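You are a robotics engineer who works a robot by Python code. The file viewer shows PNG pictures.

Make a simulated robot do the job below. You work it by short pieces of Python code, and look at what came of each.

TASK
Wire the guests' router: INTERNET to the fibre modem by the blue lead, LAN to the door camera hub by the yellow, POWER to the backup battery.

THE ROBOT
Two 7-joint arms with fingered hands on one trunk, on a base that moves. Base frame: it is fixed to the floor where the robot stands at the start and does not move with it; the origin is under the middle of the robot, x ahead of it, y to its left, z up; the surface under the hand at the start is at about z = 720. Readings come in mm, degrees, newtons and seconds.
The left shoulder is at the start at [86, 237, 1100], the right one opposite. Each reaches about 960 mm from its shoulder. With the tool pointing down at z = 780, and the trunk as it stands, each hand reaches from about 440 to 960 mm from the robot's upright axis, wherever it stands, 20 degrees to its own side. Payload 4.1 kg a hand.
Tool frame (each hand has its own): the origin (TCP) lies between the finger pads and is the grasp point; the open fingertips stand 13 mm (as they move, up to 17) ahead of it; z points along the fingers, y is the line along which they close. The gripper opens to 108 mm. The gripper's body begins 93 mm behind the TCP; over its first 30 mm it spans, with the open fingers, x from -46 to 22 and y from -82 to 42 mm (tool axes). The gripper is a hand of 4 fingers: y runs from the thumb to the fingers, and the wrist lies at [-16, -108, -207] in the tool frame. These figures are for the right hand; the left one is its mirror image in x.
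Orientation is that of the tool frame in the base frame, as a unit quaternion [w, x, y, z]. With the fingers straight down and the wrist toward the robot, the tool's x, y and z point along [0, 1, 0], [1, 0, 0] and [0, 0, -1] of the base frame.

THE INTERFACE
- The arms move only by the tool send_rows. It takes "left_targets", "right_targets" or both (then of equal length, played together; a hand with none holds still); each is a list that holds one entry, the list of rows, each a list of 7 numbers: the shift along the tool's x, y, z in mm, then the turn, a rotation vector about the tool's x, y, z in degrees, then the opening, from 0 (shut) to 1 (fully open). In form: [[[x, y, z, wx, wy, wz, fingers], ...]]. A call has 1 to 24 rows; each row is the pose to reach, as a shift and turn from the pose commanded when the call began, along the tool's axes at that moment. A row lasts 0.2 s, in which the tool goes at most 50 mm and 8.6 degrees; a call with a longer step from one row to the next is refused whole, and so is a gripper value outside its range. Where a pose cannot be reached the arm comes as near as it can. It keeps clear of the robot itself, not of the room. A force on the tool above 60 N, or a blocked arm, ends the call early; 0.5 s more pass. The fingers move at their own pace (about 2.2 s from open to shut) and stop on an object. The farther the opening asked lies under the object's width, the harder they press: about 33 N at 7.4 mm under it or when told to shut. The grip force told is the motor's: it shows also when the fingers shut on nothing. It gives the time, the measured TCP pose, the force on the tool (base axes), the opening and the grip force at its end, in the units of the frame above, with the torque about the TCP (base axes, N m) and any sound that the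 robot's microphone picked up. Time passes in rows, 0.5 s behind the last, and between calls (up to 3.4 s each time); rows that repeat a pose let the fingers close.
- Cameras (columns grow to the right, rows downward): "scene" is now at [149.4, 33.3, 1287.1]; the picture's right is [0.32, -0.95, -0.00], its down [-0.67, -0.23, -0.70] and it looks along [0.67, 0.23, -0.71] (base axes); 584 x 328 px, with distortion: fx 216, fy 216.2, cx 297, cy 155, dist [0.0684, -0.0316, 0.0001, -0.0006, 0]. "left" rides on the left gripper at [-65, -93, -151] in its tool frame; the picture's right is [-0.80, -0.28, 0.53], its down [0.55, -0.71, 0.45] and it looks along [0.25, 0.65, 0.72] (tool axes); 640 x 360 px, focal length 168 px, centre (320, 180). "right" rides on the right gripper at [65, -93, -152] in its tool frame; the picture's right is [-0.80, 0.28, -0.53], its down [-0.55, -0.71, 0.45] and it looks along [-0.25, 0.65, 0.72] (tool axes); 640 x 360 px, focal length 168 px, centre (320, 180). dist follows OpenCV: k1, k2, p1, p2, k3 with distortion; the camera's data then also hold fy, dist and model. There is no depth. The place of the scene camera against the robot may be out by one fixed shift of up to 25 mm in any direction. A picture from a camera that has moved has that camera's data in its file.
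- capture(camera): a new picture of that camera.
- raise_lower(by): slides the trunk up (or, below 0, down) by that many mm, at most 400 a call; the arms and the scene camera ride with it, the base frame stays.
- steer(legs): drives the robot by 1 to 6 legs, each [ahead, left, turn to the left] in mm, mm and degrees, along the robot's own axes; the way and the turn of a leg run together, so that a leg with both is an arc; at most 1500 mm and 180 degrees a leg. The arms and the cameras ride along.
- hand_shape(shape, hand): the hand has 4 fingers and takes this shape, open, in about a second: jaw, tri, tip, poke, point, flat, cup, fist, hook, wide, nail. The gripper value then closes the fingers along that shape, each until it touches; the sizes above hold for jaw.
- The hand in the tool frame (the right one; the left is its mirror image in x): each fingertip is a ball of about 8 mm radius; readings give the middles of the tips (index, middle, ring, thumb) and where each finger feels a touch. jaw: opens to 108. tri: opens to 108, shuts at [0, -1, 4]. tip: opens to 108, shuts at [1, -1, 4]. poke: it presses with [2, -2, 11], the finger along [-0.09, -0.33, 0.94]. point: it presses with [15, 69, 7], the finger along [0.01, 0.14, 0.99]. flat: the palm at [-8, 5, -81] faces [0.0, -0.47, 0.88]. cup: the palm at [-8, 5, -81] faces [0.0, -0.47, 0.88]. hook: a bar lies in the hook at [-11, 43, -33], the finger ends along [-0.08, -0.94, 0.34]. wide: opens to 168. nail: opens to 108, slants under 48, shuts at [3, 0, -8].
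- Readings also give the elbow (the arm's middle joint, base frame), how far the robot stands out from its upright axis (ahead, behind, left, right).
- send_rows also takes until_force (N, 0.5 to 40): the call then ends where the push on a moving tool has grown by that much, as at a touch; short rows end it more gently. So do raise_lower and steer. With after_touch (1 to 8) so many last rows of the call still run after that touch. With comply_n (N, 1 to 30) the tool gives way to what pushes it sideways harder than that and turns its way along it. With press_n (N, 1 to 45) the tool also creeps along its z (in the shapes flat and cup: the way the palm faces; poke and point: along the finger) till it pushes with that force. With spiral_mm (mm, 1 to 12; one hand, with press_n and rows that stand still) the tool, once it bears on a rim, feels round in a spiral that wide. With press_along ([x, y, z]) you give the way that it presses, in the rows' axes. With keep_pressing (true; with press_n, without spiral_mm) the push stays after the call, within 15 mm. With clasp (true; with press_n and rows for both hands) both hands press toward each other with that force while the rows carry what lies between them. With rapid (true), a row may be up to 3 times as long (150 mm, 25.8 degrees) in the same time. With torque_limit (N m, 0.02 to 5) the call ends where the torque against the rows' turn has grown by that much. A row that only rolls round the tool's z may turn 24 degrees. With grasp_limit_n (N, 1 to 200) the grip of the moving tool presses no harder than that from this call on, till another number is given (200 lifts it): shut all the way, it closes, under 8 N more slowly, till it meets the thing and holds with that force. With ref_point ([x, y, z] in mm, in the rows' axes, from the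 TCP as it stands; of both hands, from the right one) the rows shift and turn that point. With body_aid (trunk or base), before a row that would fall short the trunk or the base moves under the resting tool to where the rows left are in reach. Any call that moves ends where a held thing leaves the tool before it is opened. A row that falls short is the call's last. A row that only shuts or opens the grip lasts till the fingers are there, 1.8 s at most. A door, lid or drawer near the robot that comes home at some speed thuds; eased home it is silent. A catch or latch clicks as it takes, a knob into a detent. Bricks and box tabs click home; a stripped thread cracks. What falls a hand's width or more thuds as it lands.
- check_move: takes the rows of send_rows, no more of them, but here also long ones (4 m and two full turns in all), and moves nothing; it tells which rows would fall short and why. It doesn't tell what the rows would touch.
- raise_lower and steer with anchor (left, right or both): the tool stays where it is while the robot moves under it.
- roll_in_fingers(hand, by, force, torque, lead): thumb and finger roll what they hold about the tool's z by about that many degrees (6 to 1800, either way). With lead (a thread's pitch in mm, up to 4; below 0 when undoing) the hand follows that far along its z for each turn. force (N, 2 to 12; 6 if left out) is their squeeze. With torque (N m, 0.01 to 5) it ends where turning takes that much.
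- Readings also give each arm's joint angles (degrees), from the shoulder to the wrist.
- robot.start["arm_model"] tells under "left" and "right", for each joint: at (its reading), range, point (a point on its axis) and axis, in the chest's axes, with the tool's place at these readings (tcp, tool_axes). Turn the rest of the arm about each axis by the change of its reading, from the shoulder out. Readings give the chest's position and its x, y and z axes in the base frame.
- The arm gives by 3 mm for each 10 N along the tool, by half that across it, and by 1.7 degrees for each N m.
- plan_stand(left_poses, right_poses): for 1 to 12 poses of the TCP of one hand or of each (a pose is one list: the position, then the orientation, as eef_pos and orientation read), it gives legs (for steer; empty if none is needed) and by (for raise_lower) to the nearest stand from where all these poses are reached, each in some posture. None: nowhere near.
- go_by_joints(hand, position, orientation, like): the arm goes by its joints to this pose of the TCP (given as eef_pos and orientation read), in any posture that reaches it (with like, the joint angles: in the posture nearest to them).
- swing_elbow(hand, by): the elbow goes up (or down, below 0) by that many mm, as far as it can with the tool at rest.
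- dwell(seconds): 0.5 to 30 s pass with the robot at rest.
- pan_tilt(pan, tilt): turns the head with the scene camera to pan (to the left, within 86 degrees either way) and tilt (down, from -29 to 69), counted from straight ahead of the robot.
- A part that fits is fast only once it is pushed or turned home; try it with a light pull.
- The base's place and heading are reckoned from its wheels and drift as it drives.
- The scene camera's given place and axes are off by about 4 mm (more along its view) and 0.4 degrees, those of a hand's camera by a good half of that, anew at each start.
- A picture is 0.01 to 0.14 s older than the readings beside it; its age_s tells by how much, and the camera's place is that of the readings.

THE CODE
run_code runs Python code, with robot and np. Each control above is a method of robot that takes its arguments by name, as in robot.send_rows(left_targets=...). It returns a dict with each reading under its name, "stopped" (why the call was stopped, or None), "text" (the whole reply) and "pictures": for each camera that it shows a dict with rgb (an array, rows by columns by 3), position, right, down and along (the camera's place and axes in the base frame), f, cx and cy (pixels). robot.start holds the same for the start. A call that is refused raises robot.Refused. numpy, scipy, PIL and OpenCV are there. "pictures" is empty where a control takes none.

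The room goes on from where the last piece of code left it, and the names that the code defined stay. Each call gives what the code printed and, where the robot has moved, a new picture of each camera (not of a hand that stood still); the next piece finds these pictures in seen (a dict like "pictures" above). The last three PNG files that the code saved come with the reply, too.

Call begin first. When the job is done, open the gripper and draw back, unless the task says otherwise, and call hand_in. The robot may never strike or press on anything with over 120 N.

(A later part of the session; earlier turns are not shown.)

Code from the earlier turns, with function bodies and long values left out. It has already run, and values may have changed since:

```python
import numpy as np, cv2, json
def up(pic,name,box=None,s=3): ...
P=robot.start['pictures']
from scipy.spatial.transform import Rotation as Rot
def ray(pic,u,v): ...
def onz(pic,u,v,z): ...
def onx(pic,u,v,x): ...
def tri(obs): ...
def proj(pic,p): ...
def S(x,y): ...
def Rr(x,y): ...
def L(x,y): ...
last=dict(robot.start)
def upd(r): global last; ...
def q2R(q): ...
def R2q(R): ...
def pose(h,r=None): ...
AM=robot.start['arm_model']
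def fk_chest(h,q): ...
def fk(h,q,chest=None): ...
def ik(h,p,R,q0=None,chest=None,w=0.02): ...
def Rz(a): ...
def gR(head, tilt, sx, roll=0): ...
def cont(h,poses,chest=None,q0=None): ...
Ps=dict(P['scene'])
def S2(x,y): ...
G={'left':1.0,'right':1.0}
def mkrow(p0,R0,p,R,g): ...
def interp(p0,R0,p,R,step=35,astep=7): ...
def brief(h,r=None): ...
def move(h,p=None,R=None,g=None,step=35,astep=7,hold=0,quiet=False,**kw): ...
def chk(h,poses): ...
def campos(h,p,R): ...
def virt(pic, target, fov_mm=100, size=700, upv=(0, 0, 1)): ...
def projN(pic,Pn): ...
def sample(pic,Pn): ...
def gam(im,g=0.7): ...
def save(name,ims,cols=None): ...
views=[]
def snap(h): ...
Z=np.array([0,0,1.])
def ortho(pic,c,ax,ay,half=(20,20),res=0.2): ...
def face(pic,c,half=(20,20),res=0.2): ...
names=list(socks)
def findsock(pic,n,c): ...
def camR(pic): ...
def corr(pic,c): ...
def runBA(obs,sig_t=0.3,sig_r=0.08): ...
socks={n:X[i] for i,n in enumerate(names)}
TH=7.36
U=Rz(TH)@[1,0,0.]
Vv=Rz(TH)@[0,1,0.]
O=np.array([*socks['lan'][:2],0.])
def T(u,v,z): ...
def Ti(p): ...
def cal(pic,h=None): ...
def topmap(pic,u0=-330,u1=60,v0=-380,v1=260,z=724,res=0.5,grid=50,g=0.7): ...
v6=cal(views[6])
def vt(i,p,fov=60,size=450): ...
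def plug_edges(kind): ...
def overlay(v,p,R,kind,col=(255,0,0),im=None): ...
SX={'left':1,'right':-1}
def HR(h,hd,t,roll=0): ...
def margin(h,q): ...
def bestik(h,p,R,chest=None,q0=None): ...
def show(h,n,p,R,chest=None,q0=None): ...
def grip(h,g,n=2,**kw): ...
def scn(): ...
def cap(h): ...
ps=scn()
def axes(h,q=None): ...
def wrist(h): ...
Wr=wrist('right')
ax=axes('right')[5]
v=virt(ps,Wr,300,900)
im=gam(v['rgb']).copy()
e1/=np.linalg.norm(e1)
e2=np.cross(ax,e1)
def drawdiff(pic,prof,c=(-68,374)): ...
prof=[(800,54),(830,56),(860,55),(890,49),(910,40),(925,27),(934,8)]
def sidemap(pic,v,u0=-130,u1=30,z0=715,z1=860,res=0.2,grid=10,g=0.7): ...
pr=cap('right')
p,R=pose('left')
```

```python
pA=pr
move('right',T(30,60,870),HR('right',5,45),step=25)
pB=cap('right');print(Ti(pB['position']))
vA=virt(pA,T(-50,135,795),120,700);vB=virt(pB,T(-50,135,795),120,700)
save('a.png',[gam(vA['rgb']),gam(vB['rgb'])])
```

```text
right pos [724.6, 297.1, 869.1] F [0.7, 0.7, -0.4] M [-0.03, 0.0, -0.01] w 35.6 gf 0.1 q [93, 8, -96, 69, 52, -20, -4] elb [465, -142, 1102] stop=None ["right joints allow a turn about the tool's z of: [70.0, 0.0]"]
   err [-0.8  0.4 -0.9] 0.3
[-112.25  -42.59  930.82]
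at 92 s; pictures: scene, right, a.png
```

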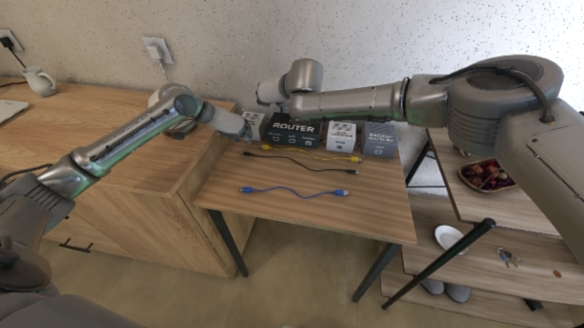

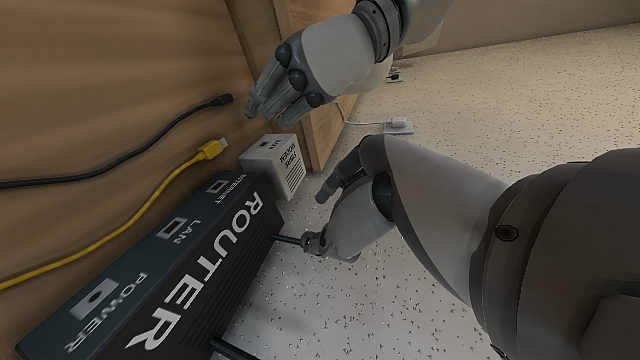

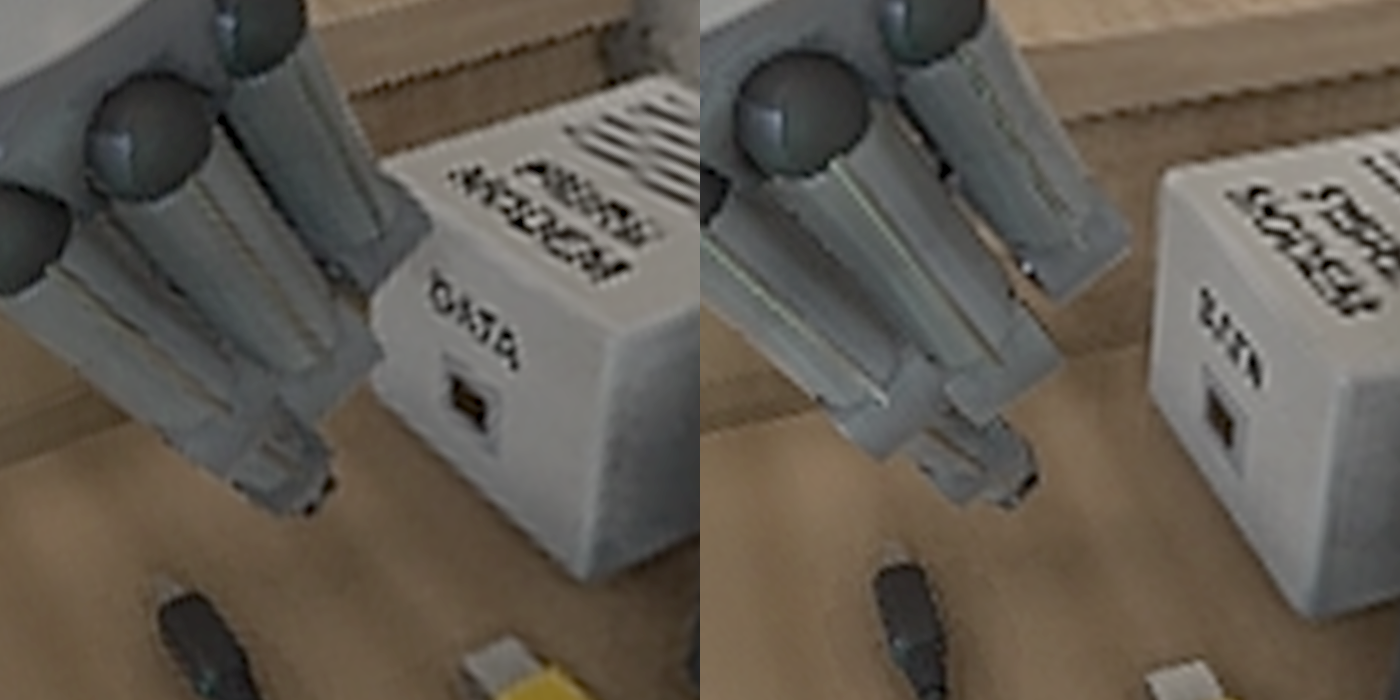

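```python
pl_,Rl=pose('left')
for n,a,b in [('ring',(434,222),(433,245)),('ring2',(372,287),(357,303)),('mid',(384,352),(362,358)),('mid2',(300,428),(277,423)),('modemTR',(610,333),(640,378)),('modemBR',(583,582),(614,619)),('knuckle',(150,137),(102,115))]:
    p,e=tri([(vA,*a),(vB,*b)]);print(n,Ti(p),e,'tool',Rl.T@(p-pl_))
move('right',T(-120,-100,880),HR('right',-30,27))
save('a.png',[gam(ortho(cal(views[i]),T(0,-70,765),-Vv,-Z,(300,60),0.4)) for i in (2,9,7)],1)
```

```text
ring [-38.89 127.05 819.5 ] [1.0, 1.0] tool [ 42.56  33.04 -34.94]
ring2 [-52.68 124.1  813.4 ] [1.0, 1.0] tool [ 27.52  36.06 -35.76]
mid [-53.35 119.74 804.8 ] [0.1, 0.1] tool [ 23.05  40.47 -28.41]
mid2 [-66.34 124.55 791.6 ] [0.2, 0.2] tool [  5.48  35.77 -22.5 ]
modemTR [  3.34 126.94 782.4 ] [0.8, 0.8] tool [63.44 33.34 17.25]
modemBR [ 10.94 133.42 709.  ] [0.3, 0.3] tool [36.98 27.34 86.17]
knuckle [-89.06 122.74 851.2 ] [0.1, 0.1] tool [ 12.19  37.21 -85.93]
right pos [596.8, 118.9, 881.6] F [-0.3, -0.3, 0.1] M [-0.03, -0.02, -0.02] w 35.6 gf 0.1 q [83, 29, -84, 115, 36, -66, 39] elb [471, -298, 1090] stop=None ["right joints allow a turn about the tool's z of: [70.0, -210.0]"]
   err [-0.3  0.1  1.6] 0.6
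at 93 s; pictures: scene, right, a.png
```

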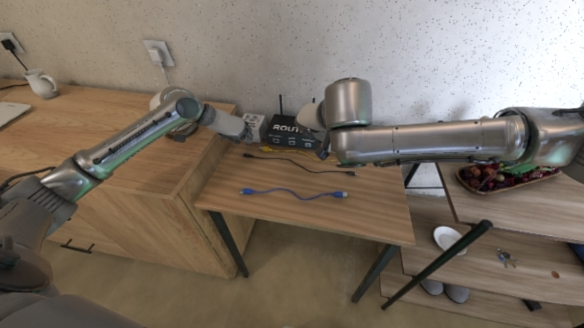

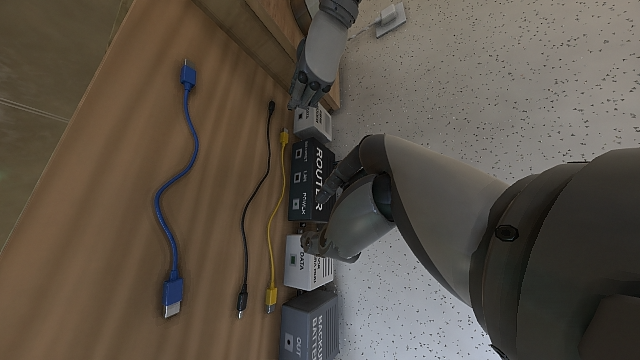

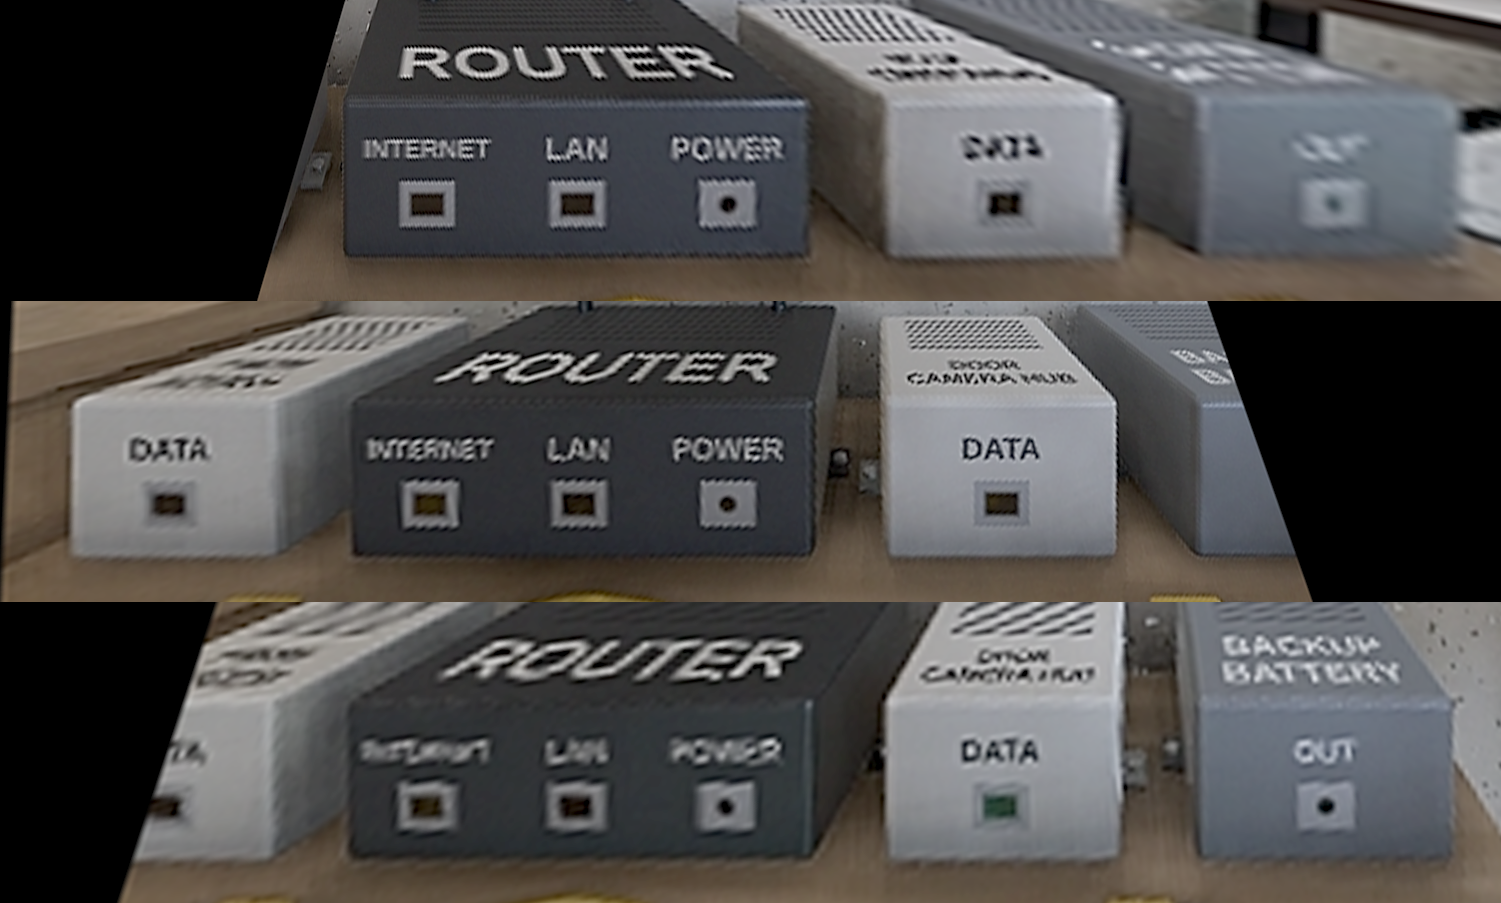

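```python
move('left',T(-130,130,800),HR('left',0,30))
pl=cap('left')
PD={'net':(24,15.5,12,12,12,8),'dc':(22,11,10,10,5.5,5.5)}
def PR_(hd,pitch=0,roll=0): return Rz(TH+hd)@Rot.from_euler('y',-pitch,degrees=True).as_matrix()@Rot.from_euler('x',roll,degrees=True).as_matrix()
def showplug(pics,p,R,kind,name='a.png',fov=70,size=490):
    t=[];t2=[]
    for pic in pics:
        v=virt(pic,p+R@[4,0,0],fov,size);t.append(gam(v['rgb']));t2.append(overlay(v,p,R,kind))
    save(name,t+t2,len(pics))
showplug([pl,cal(views[5]),cal(views[6])],T(-224,90.5,727.5),PR_(97),'net')
```

```text
left pos [558.0, 346.1, 800.5] F [0.6, -0.3, -0.2] M [0.02, -0.01, 0.03] w 20.0 gf 0.1 q [8, 62, -8, 126, 75, -60, -54] elb [144, 572, 917] stop=None ["left joints allow a turn about the tool's z of: [220.0, -110.0]"]
   err [0.2 0.4 0.5] 0.3
at 95 s; pictures: scene, left, a.png
```

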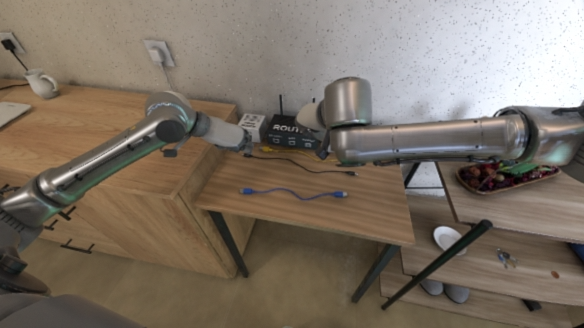

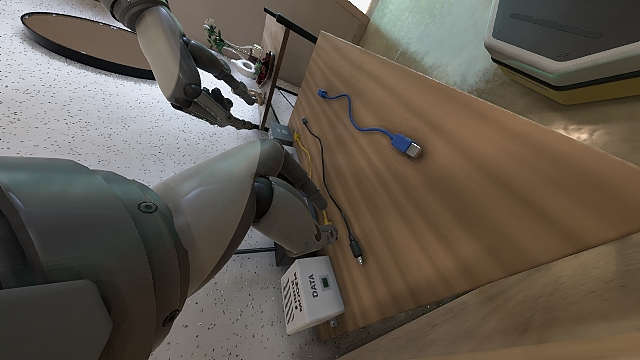

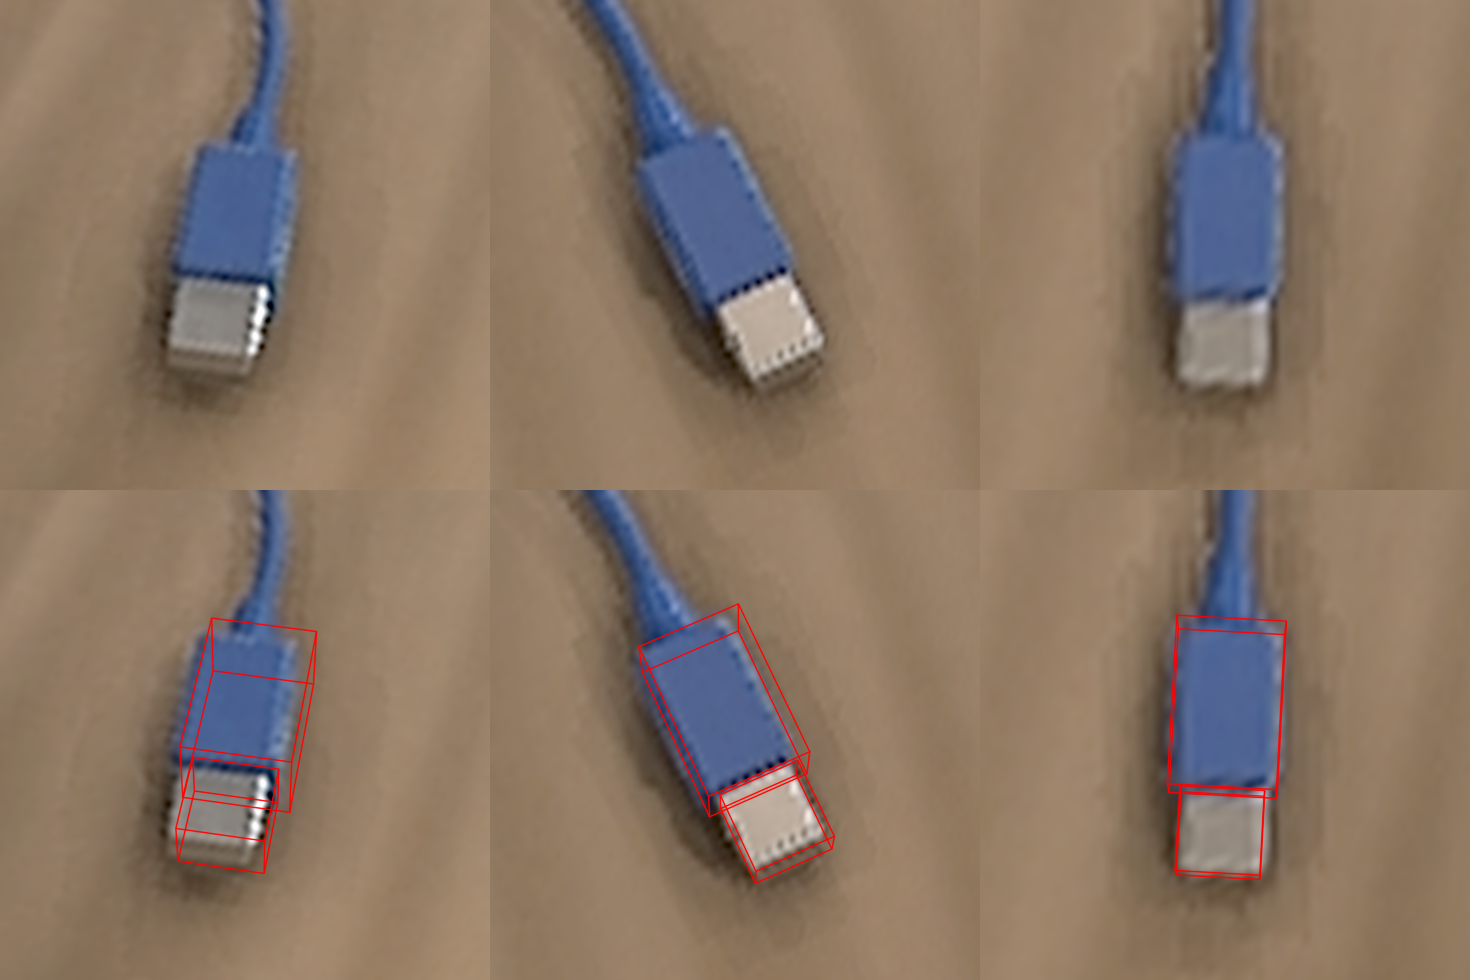

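```python
PD={'net':(23,14.5,11.5,11.5,12,8),'dc':(22,11,10,10,5.5,5.5)}
move('right',T(-110,-250,900),HR('right',-30,27))
chk('left',[(T(-180,110,830),HR('left',50,30)),(T(-223,91,780),HR('left',96,30)),(T(-223,91,733),HR('left',96,30))])
move('left',T(-170,115,840),HR('left',35,30),g=0.33)
move('left',T(-190,100,830),HR('left',65,30))
```

```text
right pos [628.5, -28.7, 899.6] F [0.6, 0.1, 0.2] M [0.03, 0.02, 0.01] w 35.6 gf 0.1 q [80, 51, -83, 123, 42, -56, 29] elb [423, -425, 1119] stop=None ["right joints allow a turn about the tool's z of: [80.0, -210.0]"]
   err [ 2.2 -0.  -0.4] 0.6
every row is in reach
left fingertips at the last pose, as now bent (base frame): [[488.0, 302.0, 729.0], [470.0, 278.0, 781.0], [464.0, 287.0, 799.0], [452.0, 293.0, 731.0]]
left pos [519.7, 324.5, 840.9] F [0.0, 0.1, -0.1] M [-0.01, -0.03, -0.01] w 34.9 gf 0.1 q [8, 52, -13, 144, 33, -81, -7] elb [145, 534, 861] stop=None ["left joints allow a turn about the tool's z of: [250.0, -130.0]"]
   err [-0.3 -1.2  0.9] 0.5
left pos [501.1, 309.0, 830.8] F [0.5, -0.5, -0.1] M [0.02, 0.01, -0.02] w 34.9 gf 0.0 q [15, 36, -26, 143, 3, -108, 12] elb [195, 448, 800] stop=None ["left joints allow a turn about the tool's z of: [270.0, -110.0]"]
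   err [-1.   0.8  0.8] 0.3
at 100 s; pictures: scene, right, left
```

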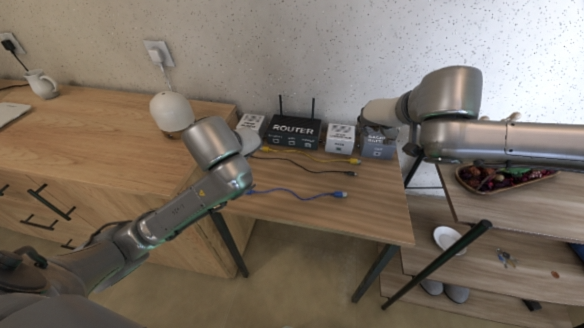

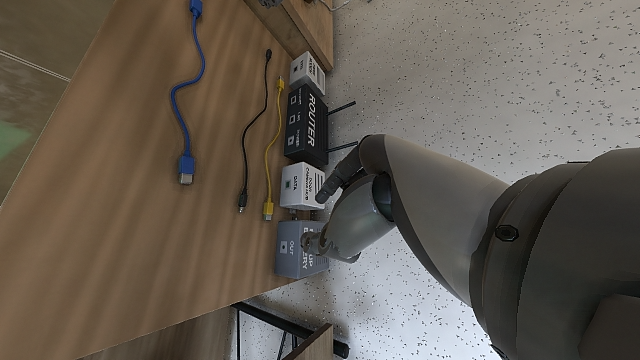

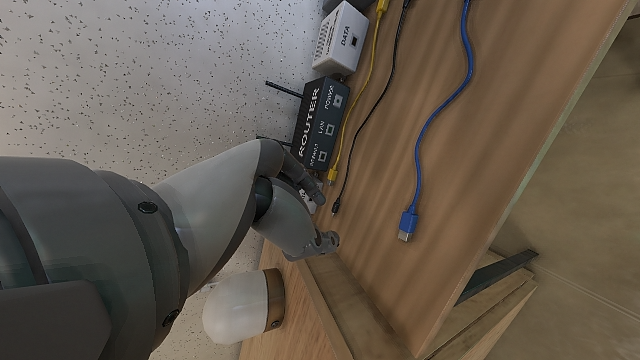

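```python
r=upd(robot.swing_elbow(hand='left',by=240));brief('left');print(r['text'].split('\n')[0])
```

```text
left pos [501.8, 310.6, 829.9] F [0.5, -0.8, -0.9] M [-0.01, 0.04, 0.0] w 34.9 gf 0.1 q [20, 52, -37, 144, 11, -103, 30] elb [214, 521, 877] stop=None ['left hand out of reach, approached as far as the arm can: row 1']
clock: 101.2
at 101 s; pictures: scene
```

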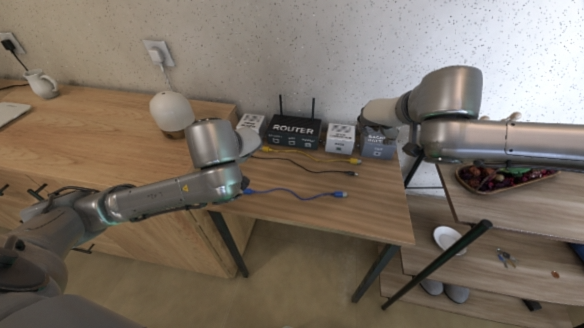

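```python
r=upd(robot.raise_lower(by=100,anchor='both'));brief('left');brief('right');print(last['chest position'],last['robot x, y, heading'])
r=upd(robot.swing_elbow(hand='left',by=150));brief('left')
move('left',T(-223,91,800),HR('left',96,30))
```

```text
left pos [501.3, 310.3, 829.2] F [-0.1, 0.1, 0.6] M [0.01, -0.03, -0.02] w 34.9 gf 0.1 q [12, 50, -44, 134, -2, -89, 32] elb [162, 517, 943] stop=None 
right pos [630.0, -30.0, 898.6] F [-0.6, -0.6, 0.4] M [0.0, -0.02, -0.02] w 35.6 gf 0.1 q [69, 46, -86, 118, 29, -53, 31] elb [420, -423, 1142] stop=None 
[4.1, 0.1, 1195.7] [0.8, 3.8, -0.2]
left pos [501.5, 310.1, 831.2] F [0.1, -0.4, 0.5] M [0.03, -0.02, 0.01] w 34.9 gf 0.0 q [40, 69, -82, 136, 2, -83, 64] elb [253, 561, 1095] stop=None 
left pos [470.1, 294.2, 799.8] F [-0.3, 0.8, 0.4] M [0.01, 0.01, -0.01] w 34.9 gf 0.0 q [36, 53, -77, 131, 9, -114, 83] elb [281, 505, 1014] stop=None ["left joints allow a turn about the tool's z of: [290.0, 0.0]"]
   err [-0.4 -0.9 -0.2] 0.3
at 106 s; pictures: scene, left
```

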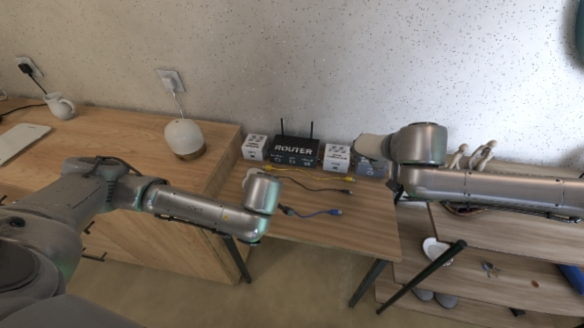

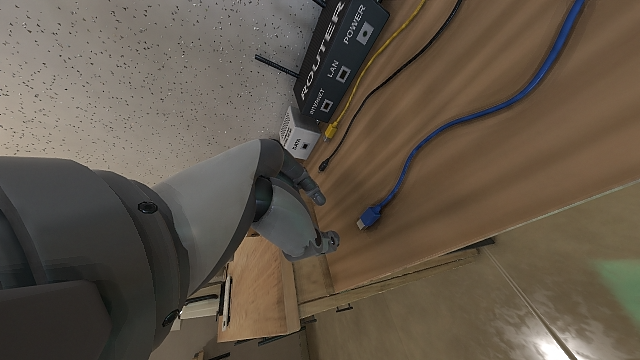

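```python
def pinch_tool(h):
    f=np.array(last[h+'_fingertips']);return (f[0]+f[3])/2
def pinch(h):
    p,R=pose(h);return p+R@pinch_tool(h)
PT={'left':np.array([-0.5,0,3.8]),'right':np.array([0.5,0,3.8])}
def gop(h,pp,R,**kw): return move(h,np.array(pp)-R@PT[h],R,**kw)
def checksock(pic,ns=None):
    for n in ns or names:
        p,s,dx,dy=findsock(pic,n,socks[n])
        if s>0.9: print('  ',n,'score',round(s,2),'dv',-round(dx,1),'dz',-round(dy,1))
r=upd(robot.swing_elbow(hand='left',by=90));brief('left')
gop('left',T(-223,91,760),HR('left',96,30),step=15)
print(last['left_fingertips'],Ti(pinch('left')))
pl=cap('left');checksock(pl);pr=cap('right');checksock(pr)
showplug([pl,pr],T(-223,91,727.5),PR_(96),'net')
```

```text
left pos [470.1, 294.2, 799.4] F [0.1, 0.1, -0.5] M [0.0, 0.0, 0.01] w 34.9 gf 0.0 q [55, 57, -99, 133, 20, -108, 101] elb [340, 501, 1097] stop=None 
left pos [471.2, 293.0, 764.3] F [0.8, -0.9, -0.3] M [0.0, 0.02, 0.02] w 34.9 gf 0.0 q [53, 55, -101, 128, 18, -106, 102] elb [339, 491, 1078] stop=None ["left joints allow a turn about the tool's z of: [290.0, -50.0]"]
   err [ 0.3 -0.6  0.8] 0.3
[[0.2, 24.6, 3.8], [10.2, -4.1, -49.7], [26.6, -8.0, -60.0], [2.3, -25.5, 2.7]] [-223.34   91.51  762.11]
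   modem score 0.97 dv 0.2 dz 1.0
   inet score 0.97 dv 0.6 dz 0.8
   lan score 0.97 dv 0.8 dz 0.6
   pow score 0.97 dv 1.2 dz 0.4
   modem score 0.93 dv 0.6 dz -0.2
   inet score 0.94 dv 1.0 dz -0.2
   lan score 0.94 dv 0.8 dz -0.2
   pow score 0.91 dv 0.6 dz -0.4
   hub score 0.95 dv 0.2 dz -0.6
   bat score 0.96 dv -0.2 dz -0.4
at 108 s; pictures: scene, left, a.png
```

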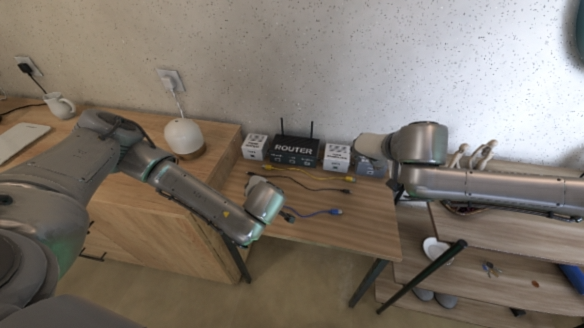

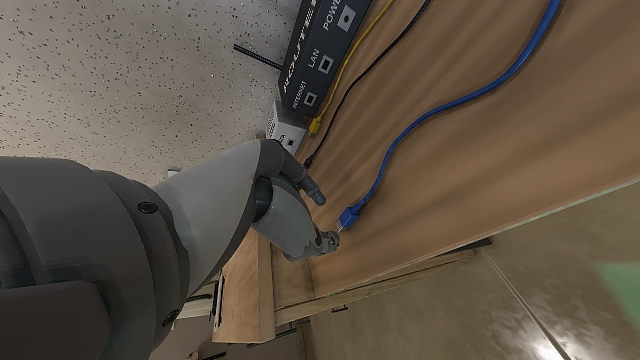

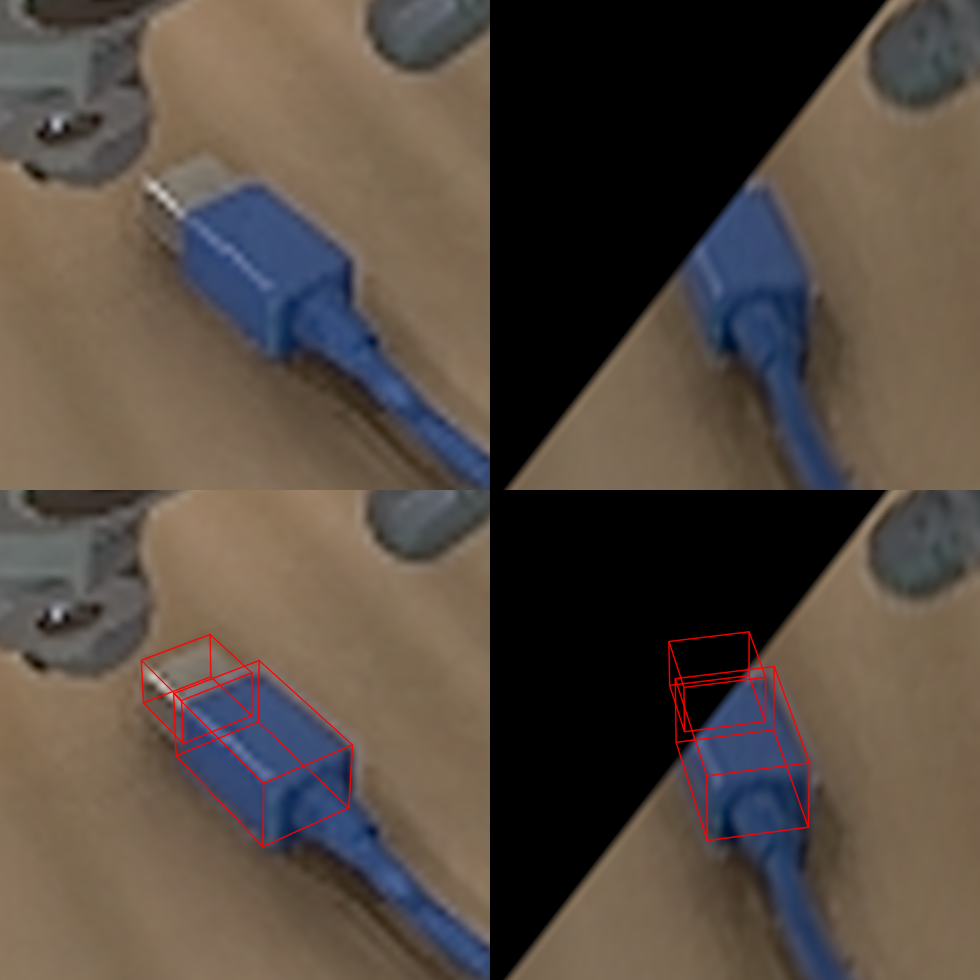

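```python
Rg=HR('left',96,30)
gop('left',T(-223,90.5,738),Rg,step=8,hold=1)
gop('left',T(-223,90.5,736),Rg,step=8,hold=1)
print(Ti(pinch('left')))
gop('left',T(-223,90.5,726),Rg,step=0.7,until_force=2)
print(Ti(pinch('left')),last['text'])
pl=cap('left');pr=cap('right')
showplug([pl,pr],T(-223,91,726.5),PR_(96),'net')
```

```text
left pos [471.9, 293.6, 740.9] F [0.1, 0.4, -0.3] M [-0.01, 0.01, -0.01] w 34.9 gf 0.0 q [51, 53, -102, 125, 15, -104, 103] elb [341, 489, 1066] stop=None ["left joints allow a turn about the tool's z of: [290.0, -50.0]"]
   err [ 1.   0.5 -0.6] 0.2
left pos [470.7, 294.5, 738.9] F [1.1, -0.4, 0.0] M [-0.04, 0.01, 0.0] w 34.9 gf 0.1 q [51, 53, -102, 125, 15, -104, 103] elb [340, 491, 1063] stop=None ["left joints allow a turn about the tool's z of: [290.0, -50.0]"]
   err [-0.2  1.4 -0.6] 0.2
[-223.62   93.07  736.71]
left pos [469.8, 290.9, 732.1] F [1.0, 0.3, -0.1] M [0.01, 0.02, 0.0] w 35.3 gf 0.0 q [51, 53, -102, 124, 14, -104, 103] elb [338, 487, 1057] stop=stopped in row 12 (left hand): the force on the tool changed by as much as was asked; the commanded pose now lies on the row's line, as far along as the tool got ["left joints allow a turn about the tool's z of: [290.0, -50.0]", "stopped in row 12 (left hand): the force on the tool changed by as much as was asked; the commanded pose now lies on the row's line, as far along as the tool got"]
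   err [-1.1 -2.2  2.6] 0.2
[-224.23   89.75  730.  ] clock: 112.9
left_eef_pos: [469.8, 290.9, 732.1]
left_orientation: [-0.202, 0.6, 0.757, 0.161]
left_force: [1.0, 0.3, -0.1]
left_moment: [0.01, 0.02, 0.0]
left_width: 35.3
left_finger_force: 0.0
left_shape: tip
left_fingertips: [[0.4, 26.1, 3.7], [10.2, -4.1, -49.7], [26.6, -8.0, -60.0], [2.3, -25.5, 2.7]]
left_joint angles: [50.7, 52.6, -102.5, 124.3, 14.5, -103.5, 102.8]
left_elbow: [337.8, 487.4, 1056.9]
right_eef_pos: [629.1, -29.0, 898.4]
right_orientation: [0.226, 0.192, 0.954, -0.047]
right_force: [0.0, 0.1, 0.6]
right_moment: [0.01, 0.01, -0.01]
right_width: 35.6
right_finger_force: 0.1
right_shape: tip
right_fingertips: [[-0.6, 25.9, 4.8], [-9.0, -3.7, -52.1], [-27.2, -7.7, -60.0], [-2.2, -27.3, 3.1]]
right_joint angles: [69.5, 46.4, -86.1, 117.7, 28.9, -52.8, 30.9]
right_elbow: [416.1, -425.4, 1144.8]
left joints allow a turn about the tool's z of: [290.0, -50.0]
trunk travel left (down, up): [-704.0, 236.0]
robot x, y, heading: [0.8, 3.8, -0.2]
stands out: [667.0, 289.0, 568.0, 495.0]
chest position: [4.4, 0.9, 1196.5]
chest axes: [[1.0, 0.0, -0.004], [0.0, 1.0, -0.0005], [0.004, 0.0005, 1.0]]
head pan, tilt: [18.7, 45.1]
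stopped in row 12 (left hand): the force on the tool changed by as much as was asked; the commanded pose now lies on the row's line, as far along as the tool got
at 113 s; pictures: scene, left, a.png
```

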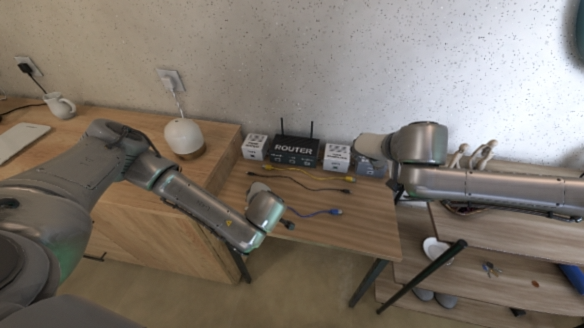

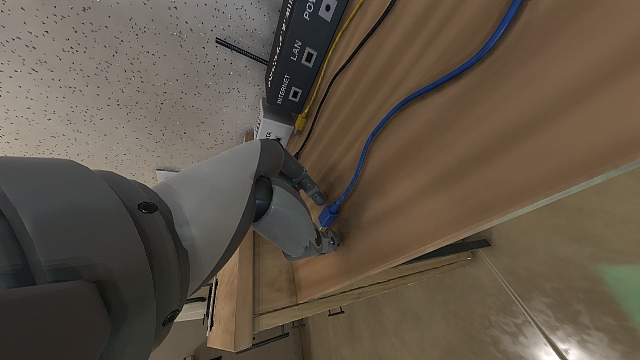

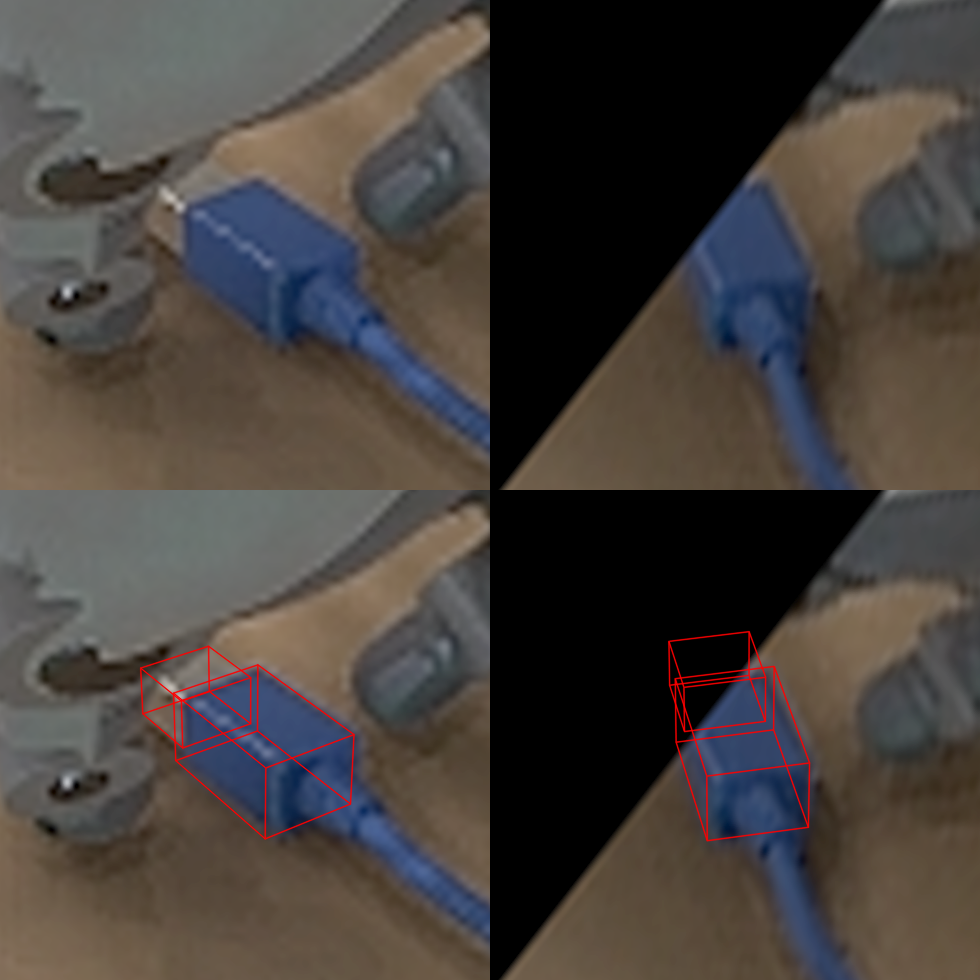

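```python
r=grip('left',0.2,n=2);brief('left');print(last['left_fingertips'])
r=grip('left',0.0,n=3,grasp_limit_n=25);brief('left');print(last['left_fingertips'],Ti(pinch('left')))
pl=cap('left');pr=cap('right')
showplug([pl,pr],T(-223,90,726.5),PR_(96),'net')
```

```text
left pos [471.8, 293.0, 733.4] F [-0.1, 0.0, 1.1] M [0.02, -0.03, -0.01] w 21.4 gf 0.0 q [51, 53, -102, 124, 15, -103, 103] elb [340, 488, 1059] stop=None ['left_touch: [[-3.2, 21.7, 14.1], -, -, -]', "left joints allow a turn about the tool's z of: [290.0, -50.0]"]
[[0.0, 20.0, 4.4], [9.3, -3.6, -52.2], [27.0, -7.3, -60.1], [1.5, -20.5, 4.0]]
left pos [471.8, 292.9, 733.7] F [0.6, 0.2, 0.7] M [-0.01, 0.01, 0.0] w 8.0 gf 11.5 q [51, 53, -102, 124, 15, -103, 103] elb [340, 488, 1059] stop=None ['left_touch: [[-1.5, 9.2, 4.3], -, -, [-1.7, -6.6, 4.0]]', "left joints allow a turn about the tool's z of: [290.0, -50.0]"]
[[-0.8, 13.0, 5.1], [9.2, -4.0, -59.3], [26.1, -5.6, -67.2], [0.1, -11.7, 2.9]] [-221.52   90.46  730.07]
at 116 s; pictures: scene, left, a.png
```

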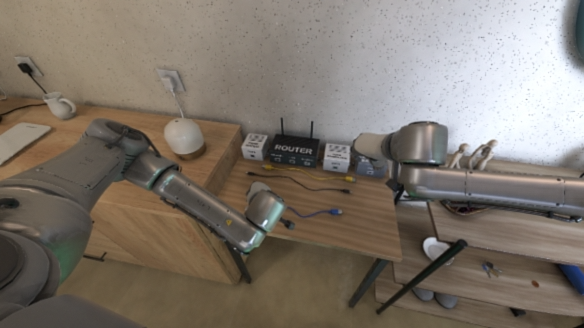

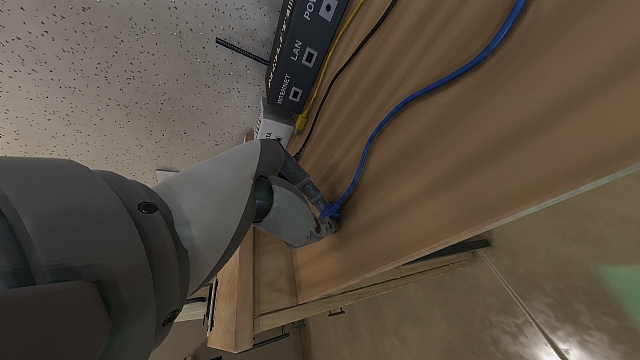

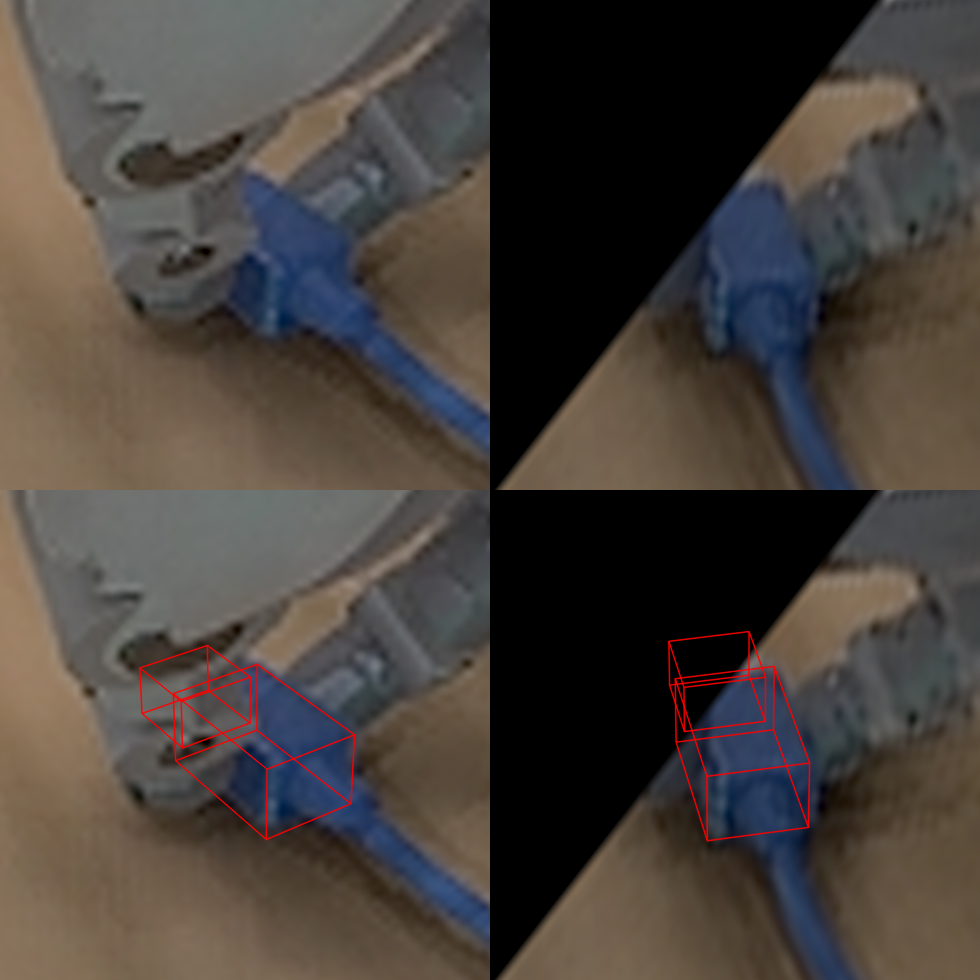

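```python
for v in views:
    print((v['Rt'].T@(v['position']-v['tcp'])).round(1),end=' ')
print()
def rel(h,d=(0,0,0),rv=(0,0,0),n=1,hold=0,g=None,**kw):
    # shift d and turn rv given in base axes, from the commanded pose
    p0,R0=pose(h)
    if g is not None: G[h]=g
    rows=[[float(x) for x in np.r_[R0.T@np.array(d,float)*s,R0.T@np.array(rv,float)*s,G[h]]] for s in list(np.arange(1,n+1)/n)+[1]*hold]
    return upd(robot.send_rows(**{h+'_targets':[rows]},**kw))
rel('left',(0,0,25),n=5,hold=1);brief('left');print(last['left_fingertips'])
for i in range(3):
    upd(robot.dwell(seconds=0.5));pc=robot.capture(camera='left')['pictures']['left'];print(last['left_eef_pos'],last['left_orientation'],pc['position'],last['left_finger_force'])
for i in range(3):
    rel('left');pc=robot.capture(camera='left')['pictures']['left'];print(last['left_eef_pos'],last['left_orientation'],pc['position'],last['left_finger_force'])
```

```text
[ -65.   -94.1 -150.3] [ -65.7  -95.2 -149.2] [ -64.2  -93.7 -151.8] [ -63.4  -94.4 -149.3] [ -63.   -92.5 -150.3] [ -65.6  -93.6 -150.2] [ -65.9  -94.8 -148.6] [  63.4  -93.6 -153.6] [  63.8  -93.3 -151.6] [  64.6  -94.6 -151.6] [  63.9  -94.3 -152.1] [  63.8  -92.  -152.7] [  65.1  -92.3 -153.1] [  65.2  -93.5 -152.4] 
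left pos [471.7, 292.9, 757.6] F [-0.4, -0.6, -0.2] M [-0.03, 0.01, -0.03] w 9.0 gf 11.2 q [52, 54, -101, 128, 16, -106, 102] elb [338, 494, 1071] stop=None ['left_touch: [[-1.3, 8.5, 3.8], -, -, [0.0, -7.2, 4.7]]', "left joints allow a turn about the tool's z of: [290.0, -50.0]"]
[[-0.5, 12.7, 3.6], [9.1, -3.0, -62.8], [26.9, -5.2, -70.6], [-0.1, -13.0, 2.8]]
[471.7, 293.0, 757.6] [-0.201, 0.6, 0.757, 0.162] [408.2 144.  855.8] 10.8
[471.7, 293.0, 757.6] [-0.201, 0.6, 0.757, 0.162] [408.2 144.  855.8] 11.0
[471.7, 293.0, 757.6] [-0.201, 0.6, 0.757, 0.162] [408.2 144.  855.8] 11.5
[471.7, 293.0, 757.6] [-0.201, 0.6, 0.757, 0.162] [408.2 144.  855.8] 11.2
[471.7, 293.0, 757.6] [-0.201, 0.6, 0.757, 0.162] [408.2 144.  855.8] 11.0
[471.7, 293.0, 757.6] [-0.201, 0.6, 0.757, 0.162] [408.2 144.  855.8] 11.4
at 121 s; pictures: scene, left
```

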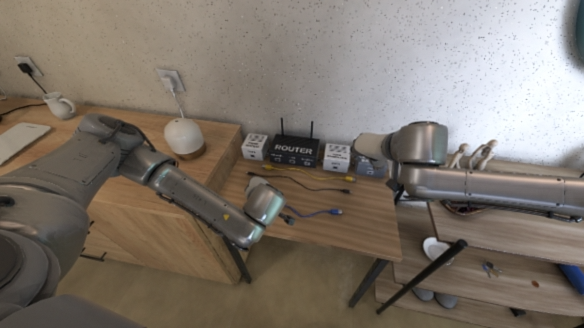

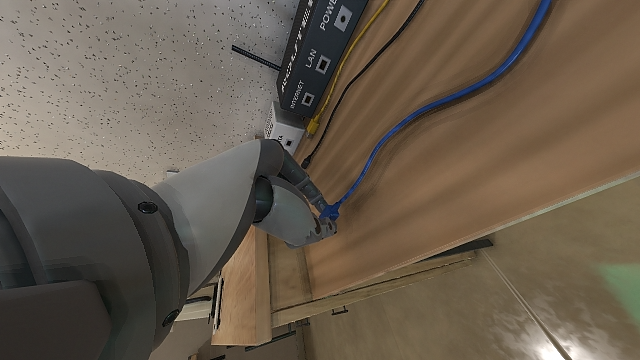

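```python
CT={}
for h in('left','right'):
    vs=[v for v in views if v['hand']==h]
    Rct=Rot.from_matrix([v['Rt'].T@camR(v) for v in vs]).mean().as_matrix()
    off=np.mean([ (camR(v)@Rct.T).T@(v['position']-v['tcp']) for v in vs],0)
    CT[h]=(Rct,off);print(h,off,[round(np.degrees(Rot.from_matrix(Rct.T@v['Rt'].T@camR(v)).magnitude()),2) for v in vs])
def toolfrom(raw,h):
    Rct,off=CT[h];R=Rot.from_matrix(camR(raw)@Rct.T).as_matrix();return np.array(raw['position'])-R@off,R
def cap(h):
    raw=dict(robot.capture(camera=h)['pictures'][h]);raw['hand']=h
    pic=cal(raw,h);pic['tcp'],pic['Rt']=toolfrom(raw,h);return pic
gop('left',T(-200,150,760),HR('left',75,30),step=15,astep=4)
gop('left',T(-170,165,770),HR('left',45,30),step=15,astep=4)
pl=cap('left');pr=cap('right');print(last['left_fingertips'])
save('a.png',topmap(scn()))
```

```text
left [ -64.69  -94.02 -149.94] [np.float64(0.17), np.float64(0.14), np.float64(0.25), np.float64(0.1), np.float64(0.19), np.float64(0.08), np.float64(0.21)]
right [  64.25  -93.36 -152.45] [np.float64(0.14), np.float64(0.13), np.float64(0.15), np.float64(0.06), np.float64(0.03), np.float64(0.13), np.float64(0.08)]
left pos [484.3, 354.9, 763.1] F [-0.7, 0.2, 0.5] M [-0.04, 0.0, -0.01] w 8.7 gf 11.1 q [53, 69, -108, 128, -2, -81, 88] elb [290, 557, 1130] stop=None ['left_touch: [[-0.8, 8.3, 3.7], -, -, [0.0, -7.0, 3.4]]', "left joints allow a turn about the tool's z of: [80.0, -40.0]"]
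   err [-1.3 -0.2 -0.4] 0.3
left pos [512.3, 374.3, 773.9] F [0.9, -0.2, 0.5] M [0.01, 0.0, 0.0] w 8.8 gf 11.3 q [54, 80, -111, 120, -21, -45, 78] elb [243, 587, 1189] stop=None ['left_touch: [[-0.1, 7.8, 4.2], -, -, [0.0, -7.4, 3.7]]', "left joints allow a turn about the tool's z of: [50.0, -90.0]"]
   err [-0.4  0.2  0.4] 0.4
[[-0.5, 12.7, 3.6], [9.1, -3.0, -62.8], [26.9, -5.2, -70.6], [0.2, -12.8, 3.3]]
at 126 s; pictures: scene, left, a.png
```

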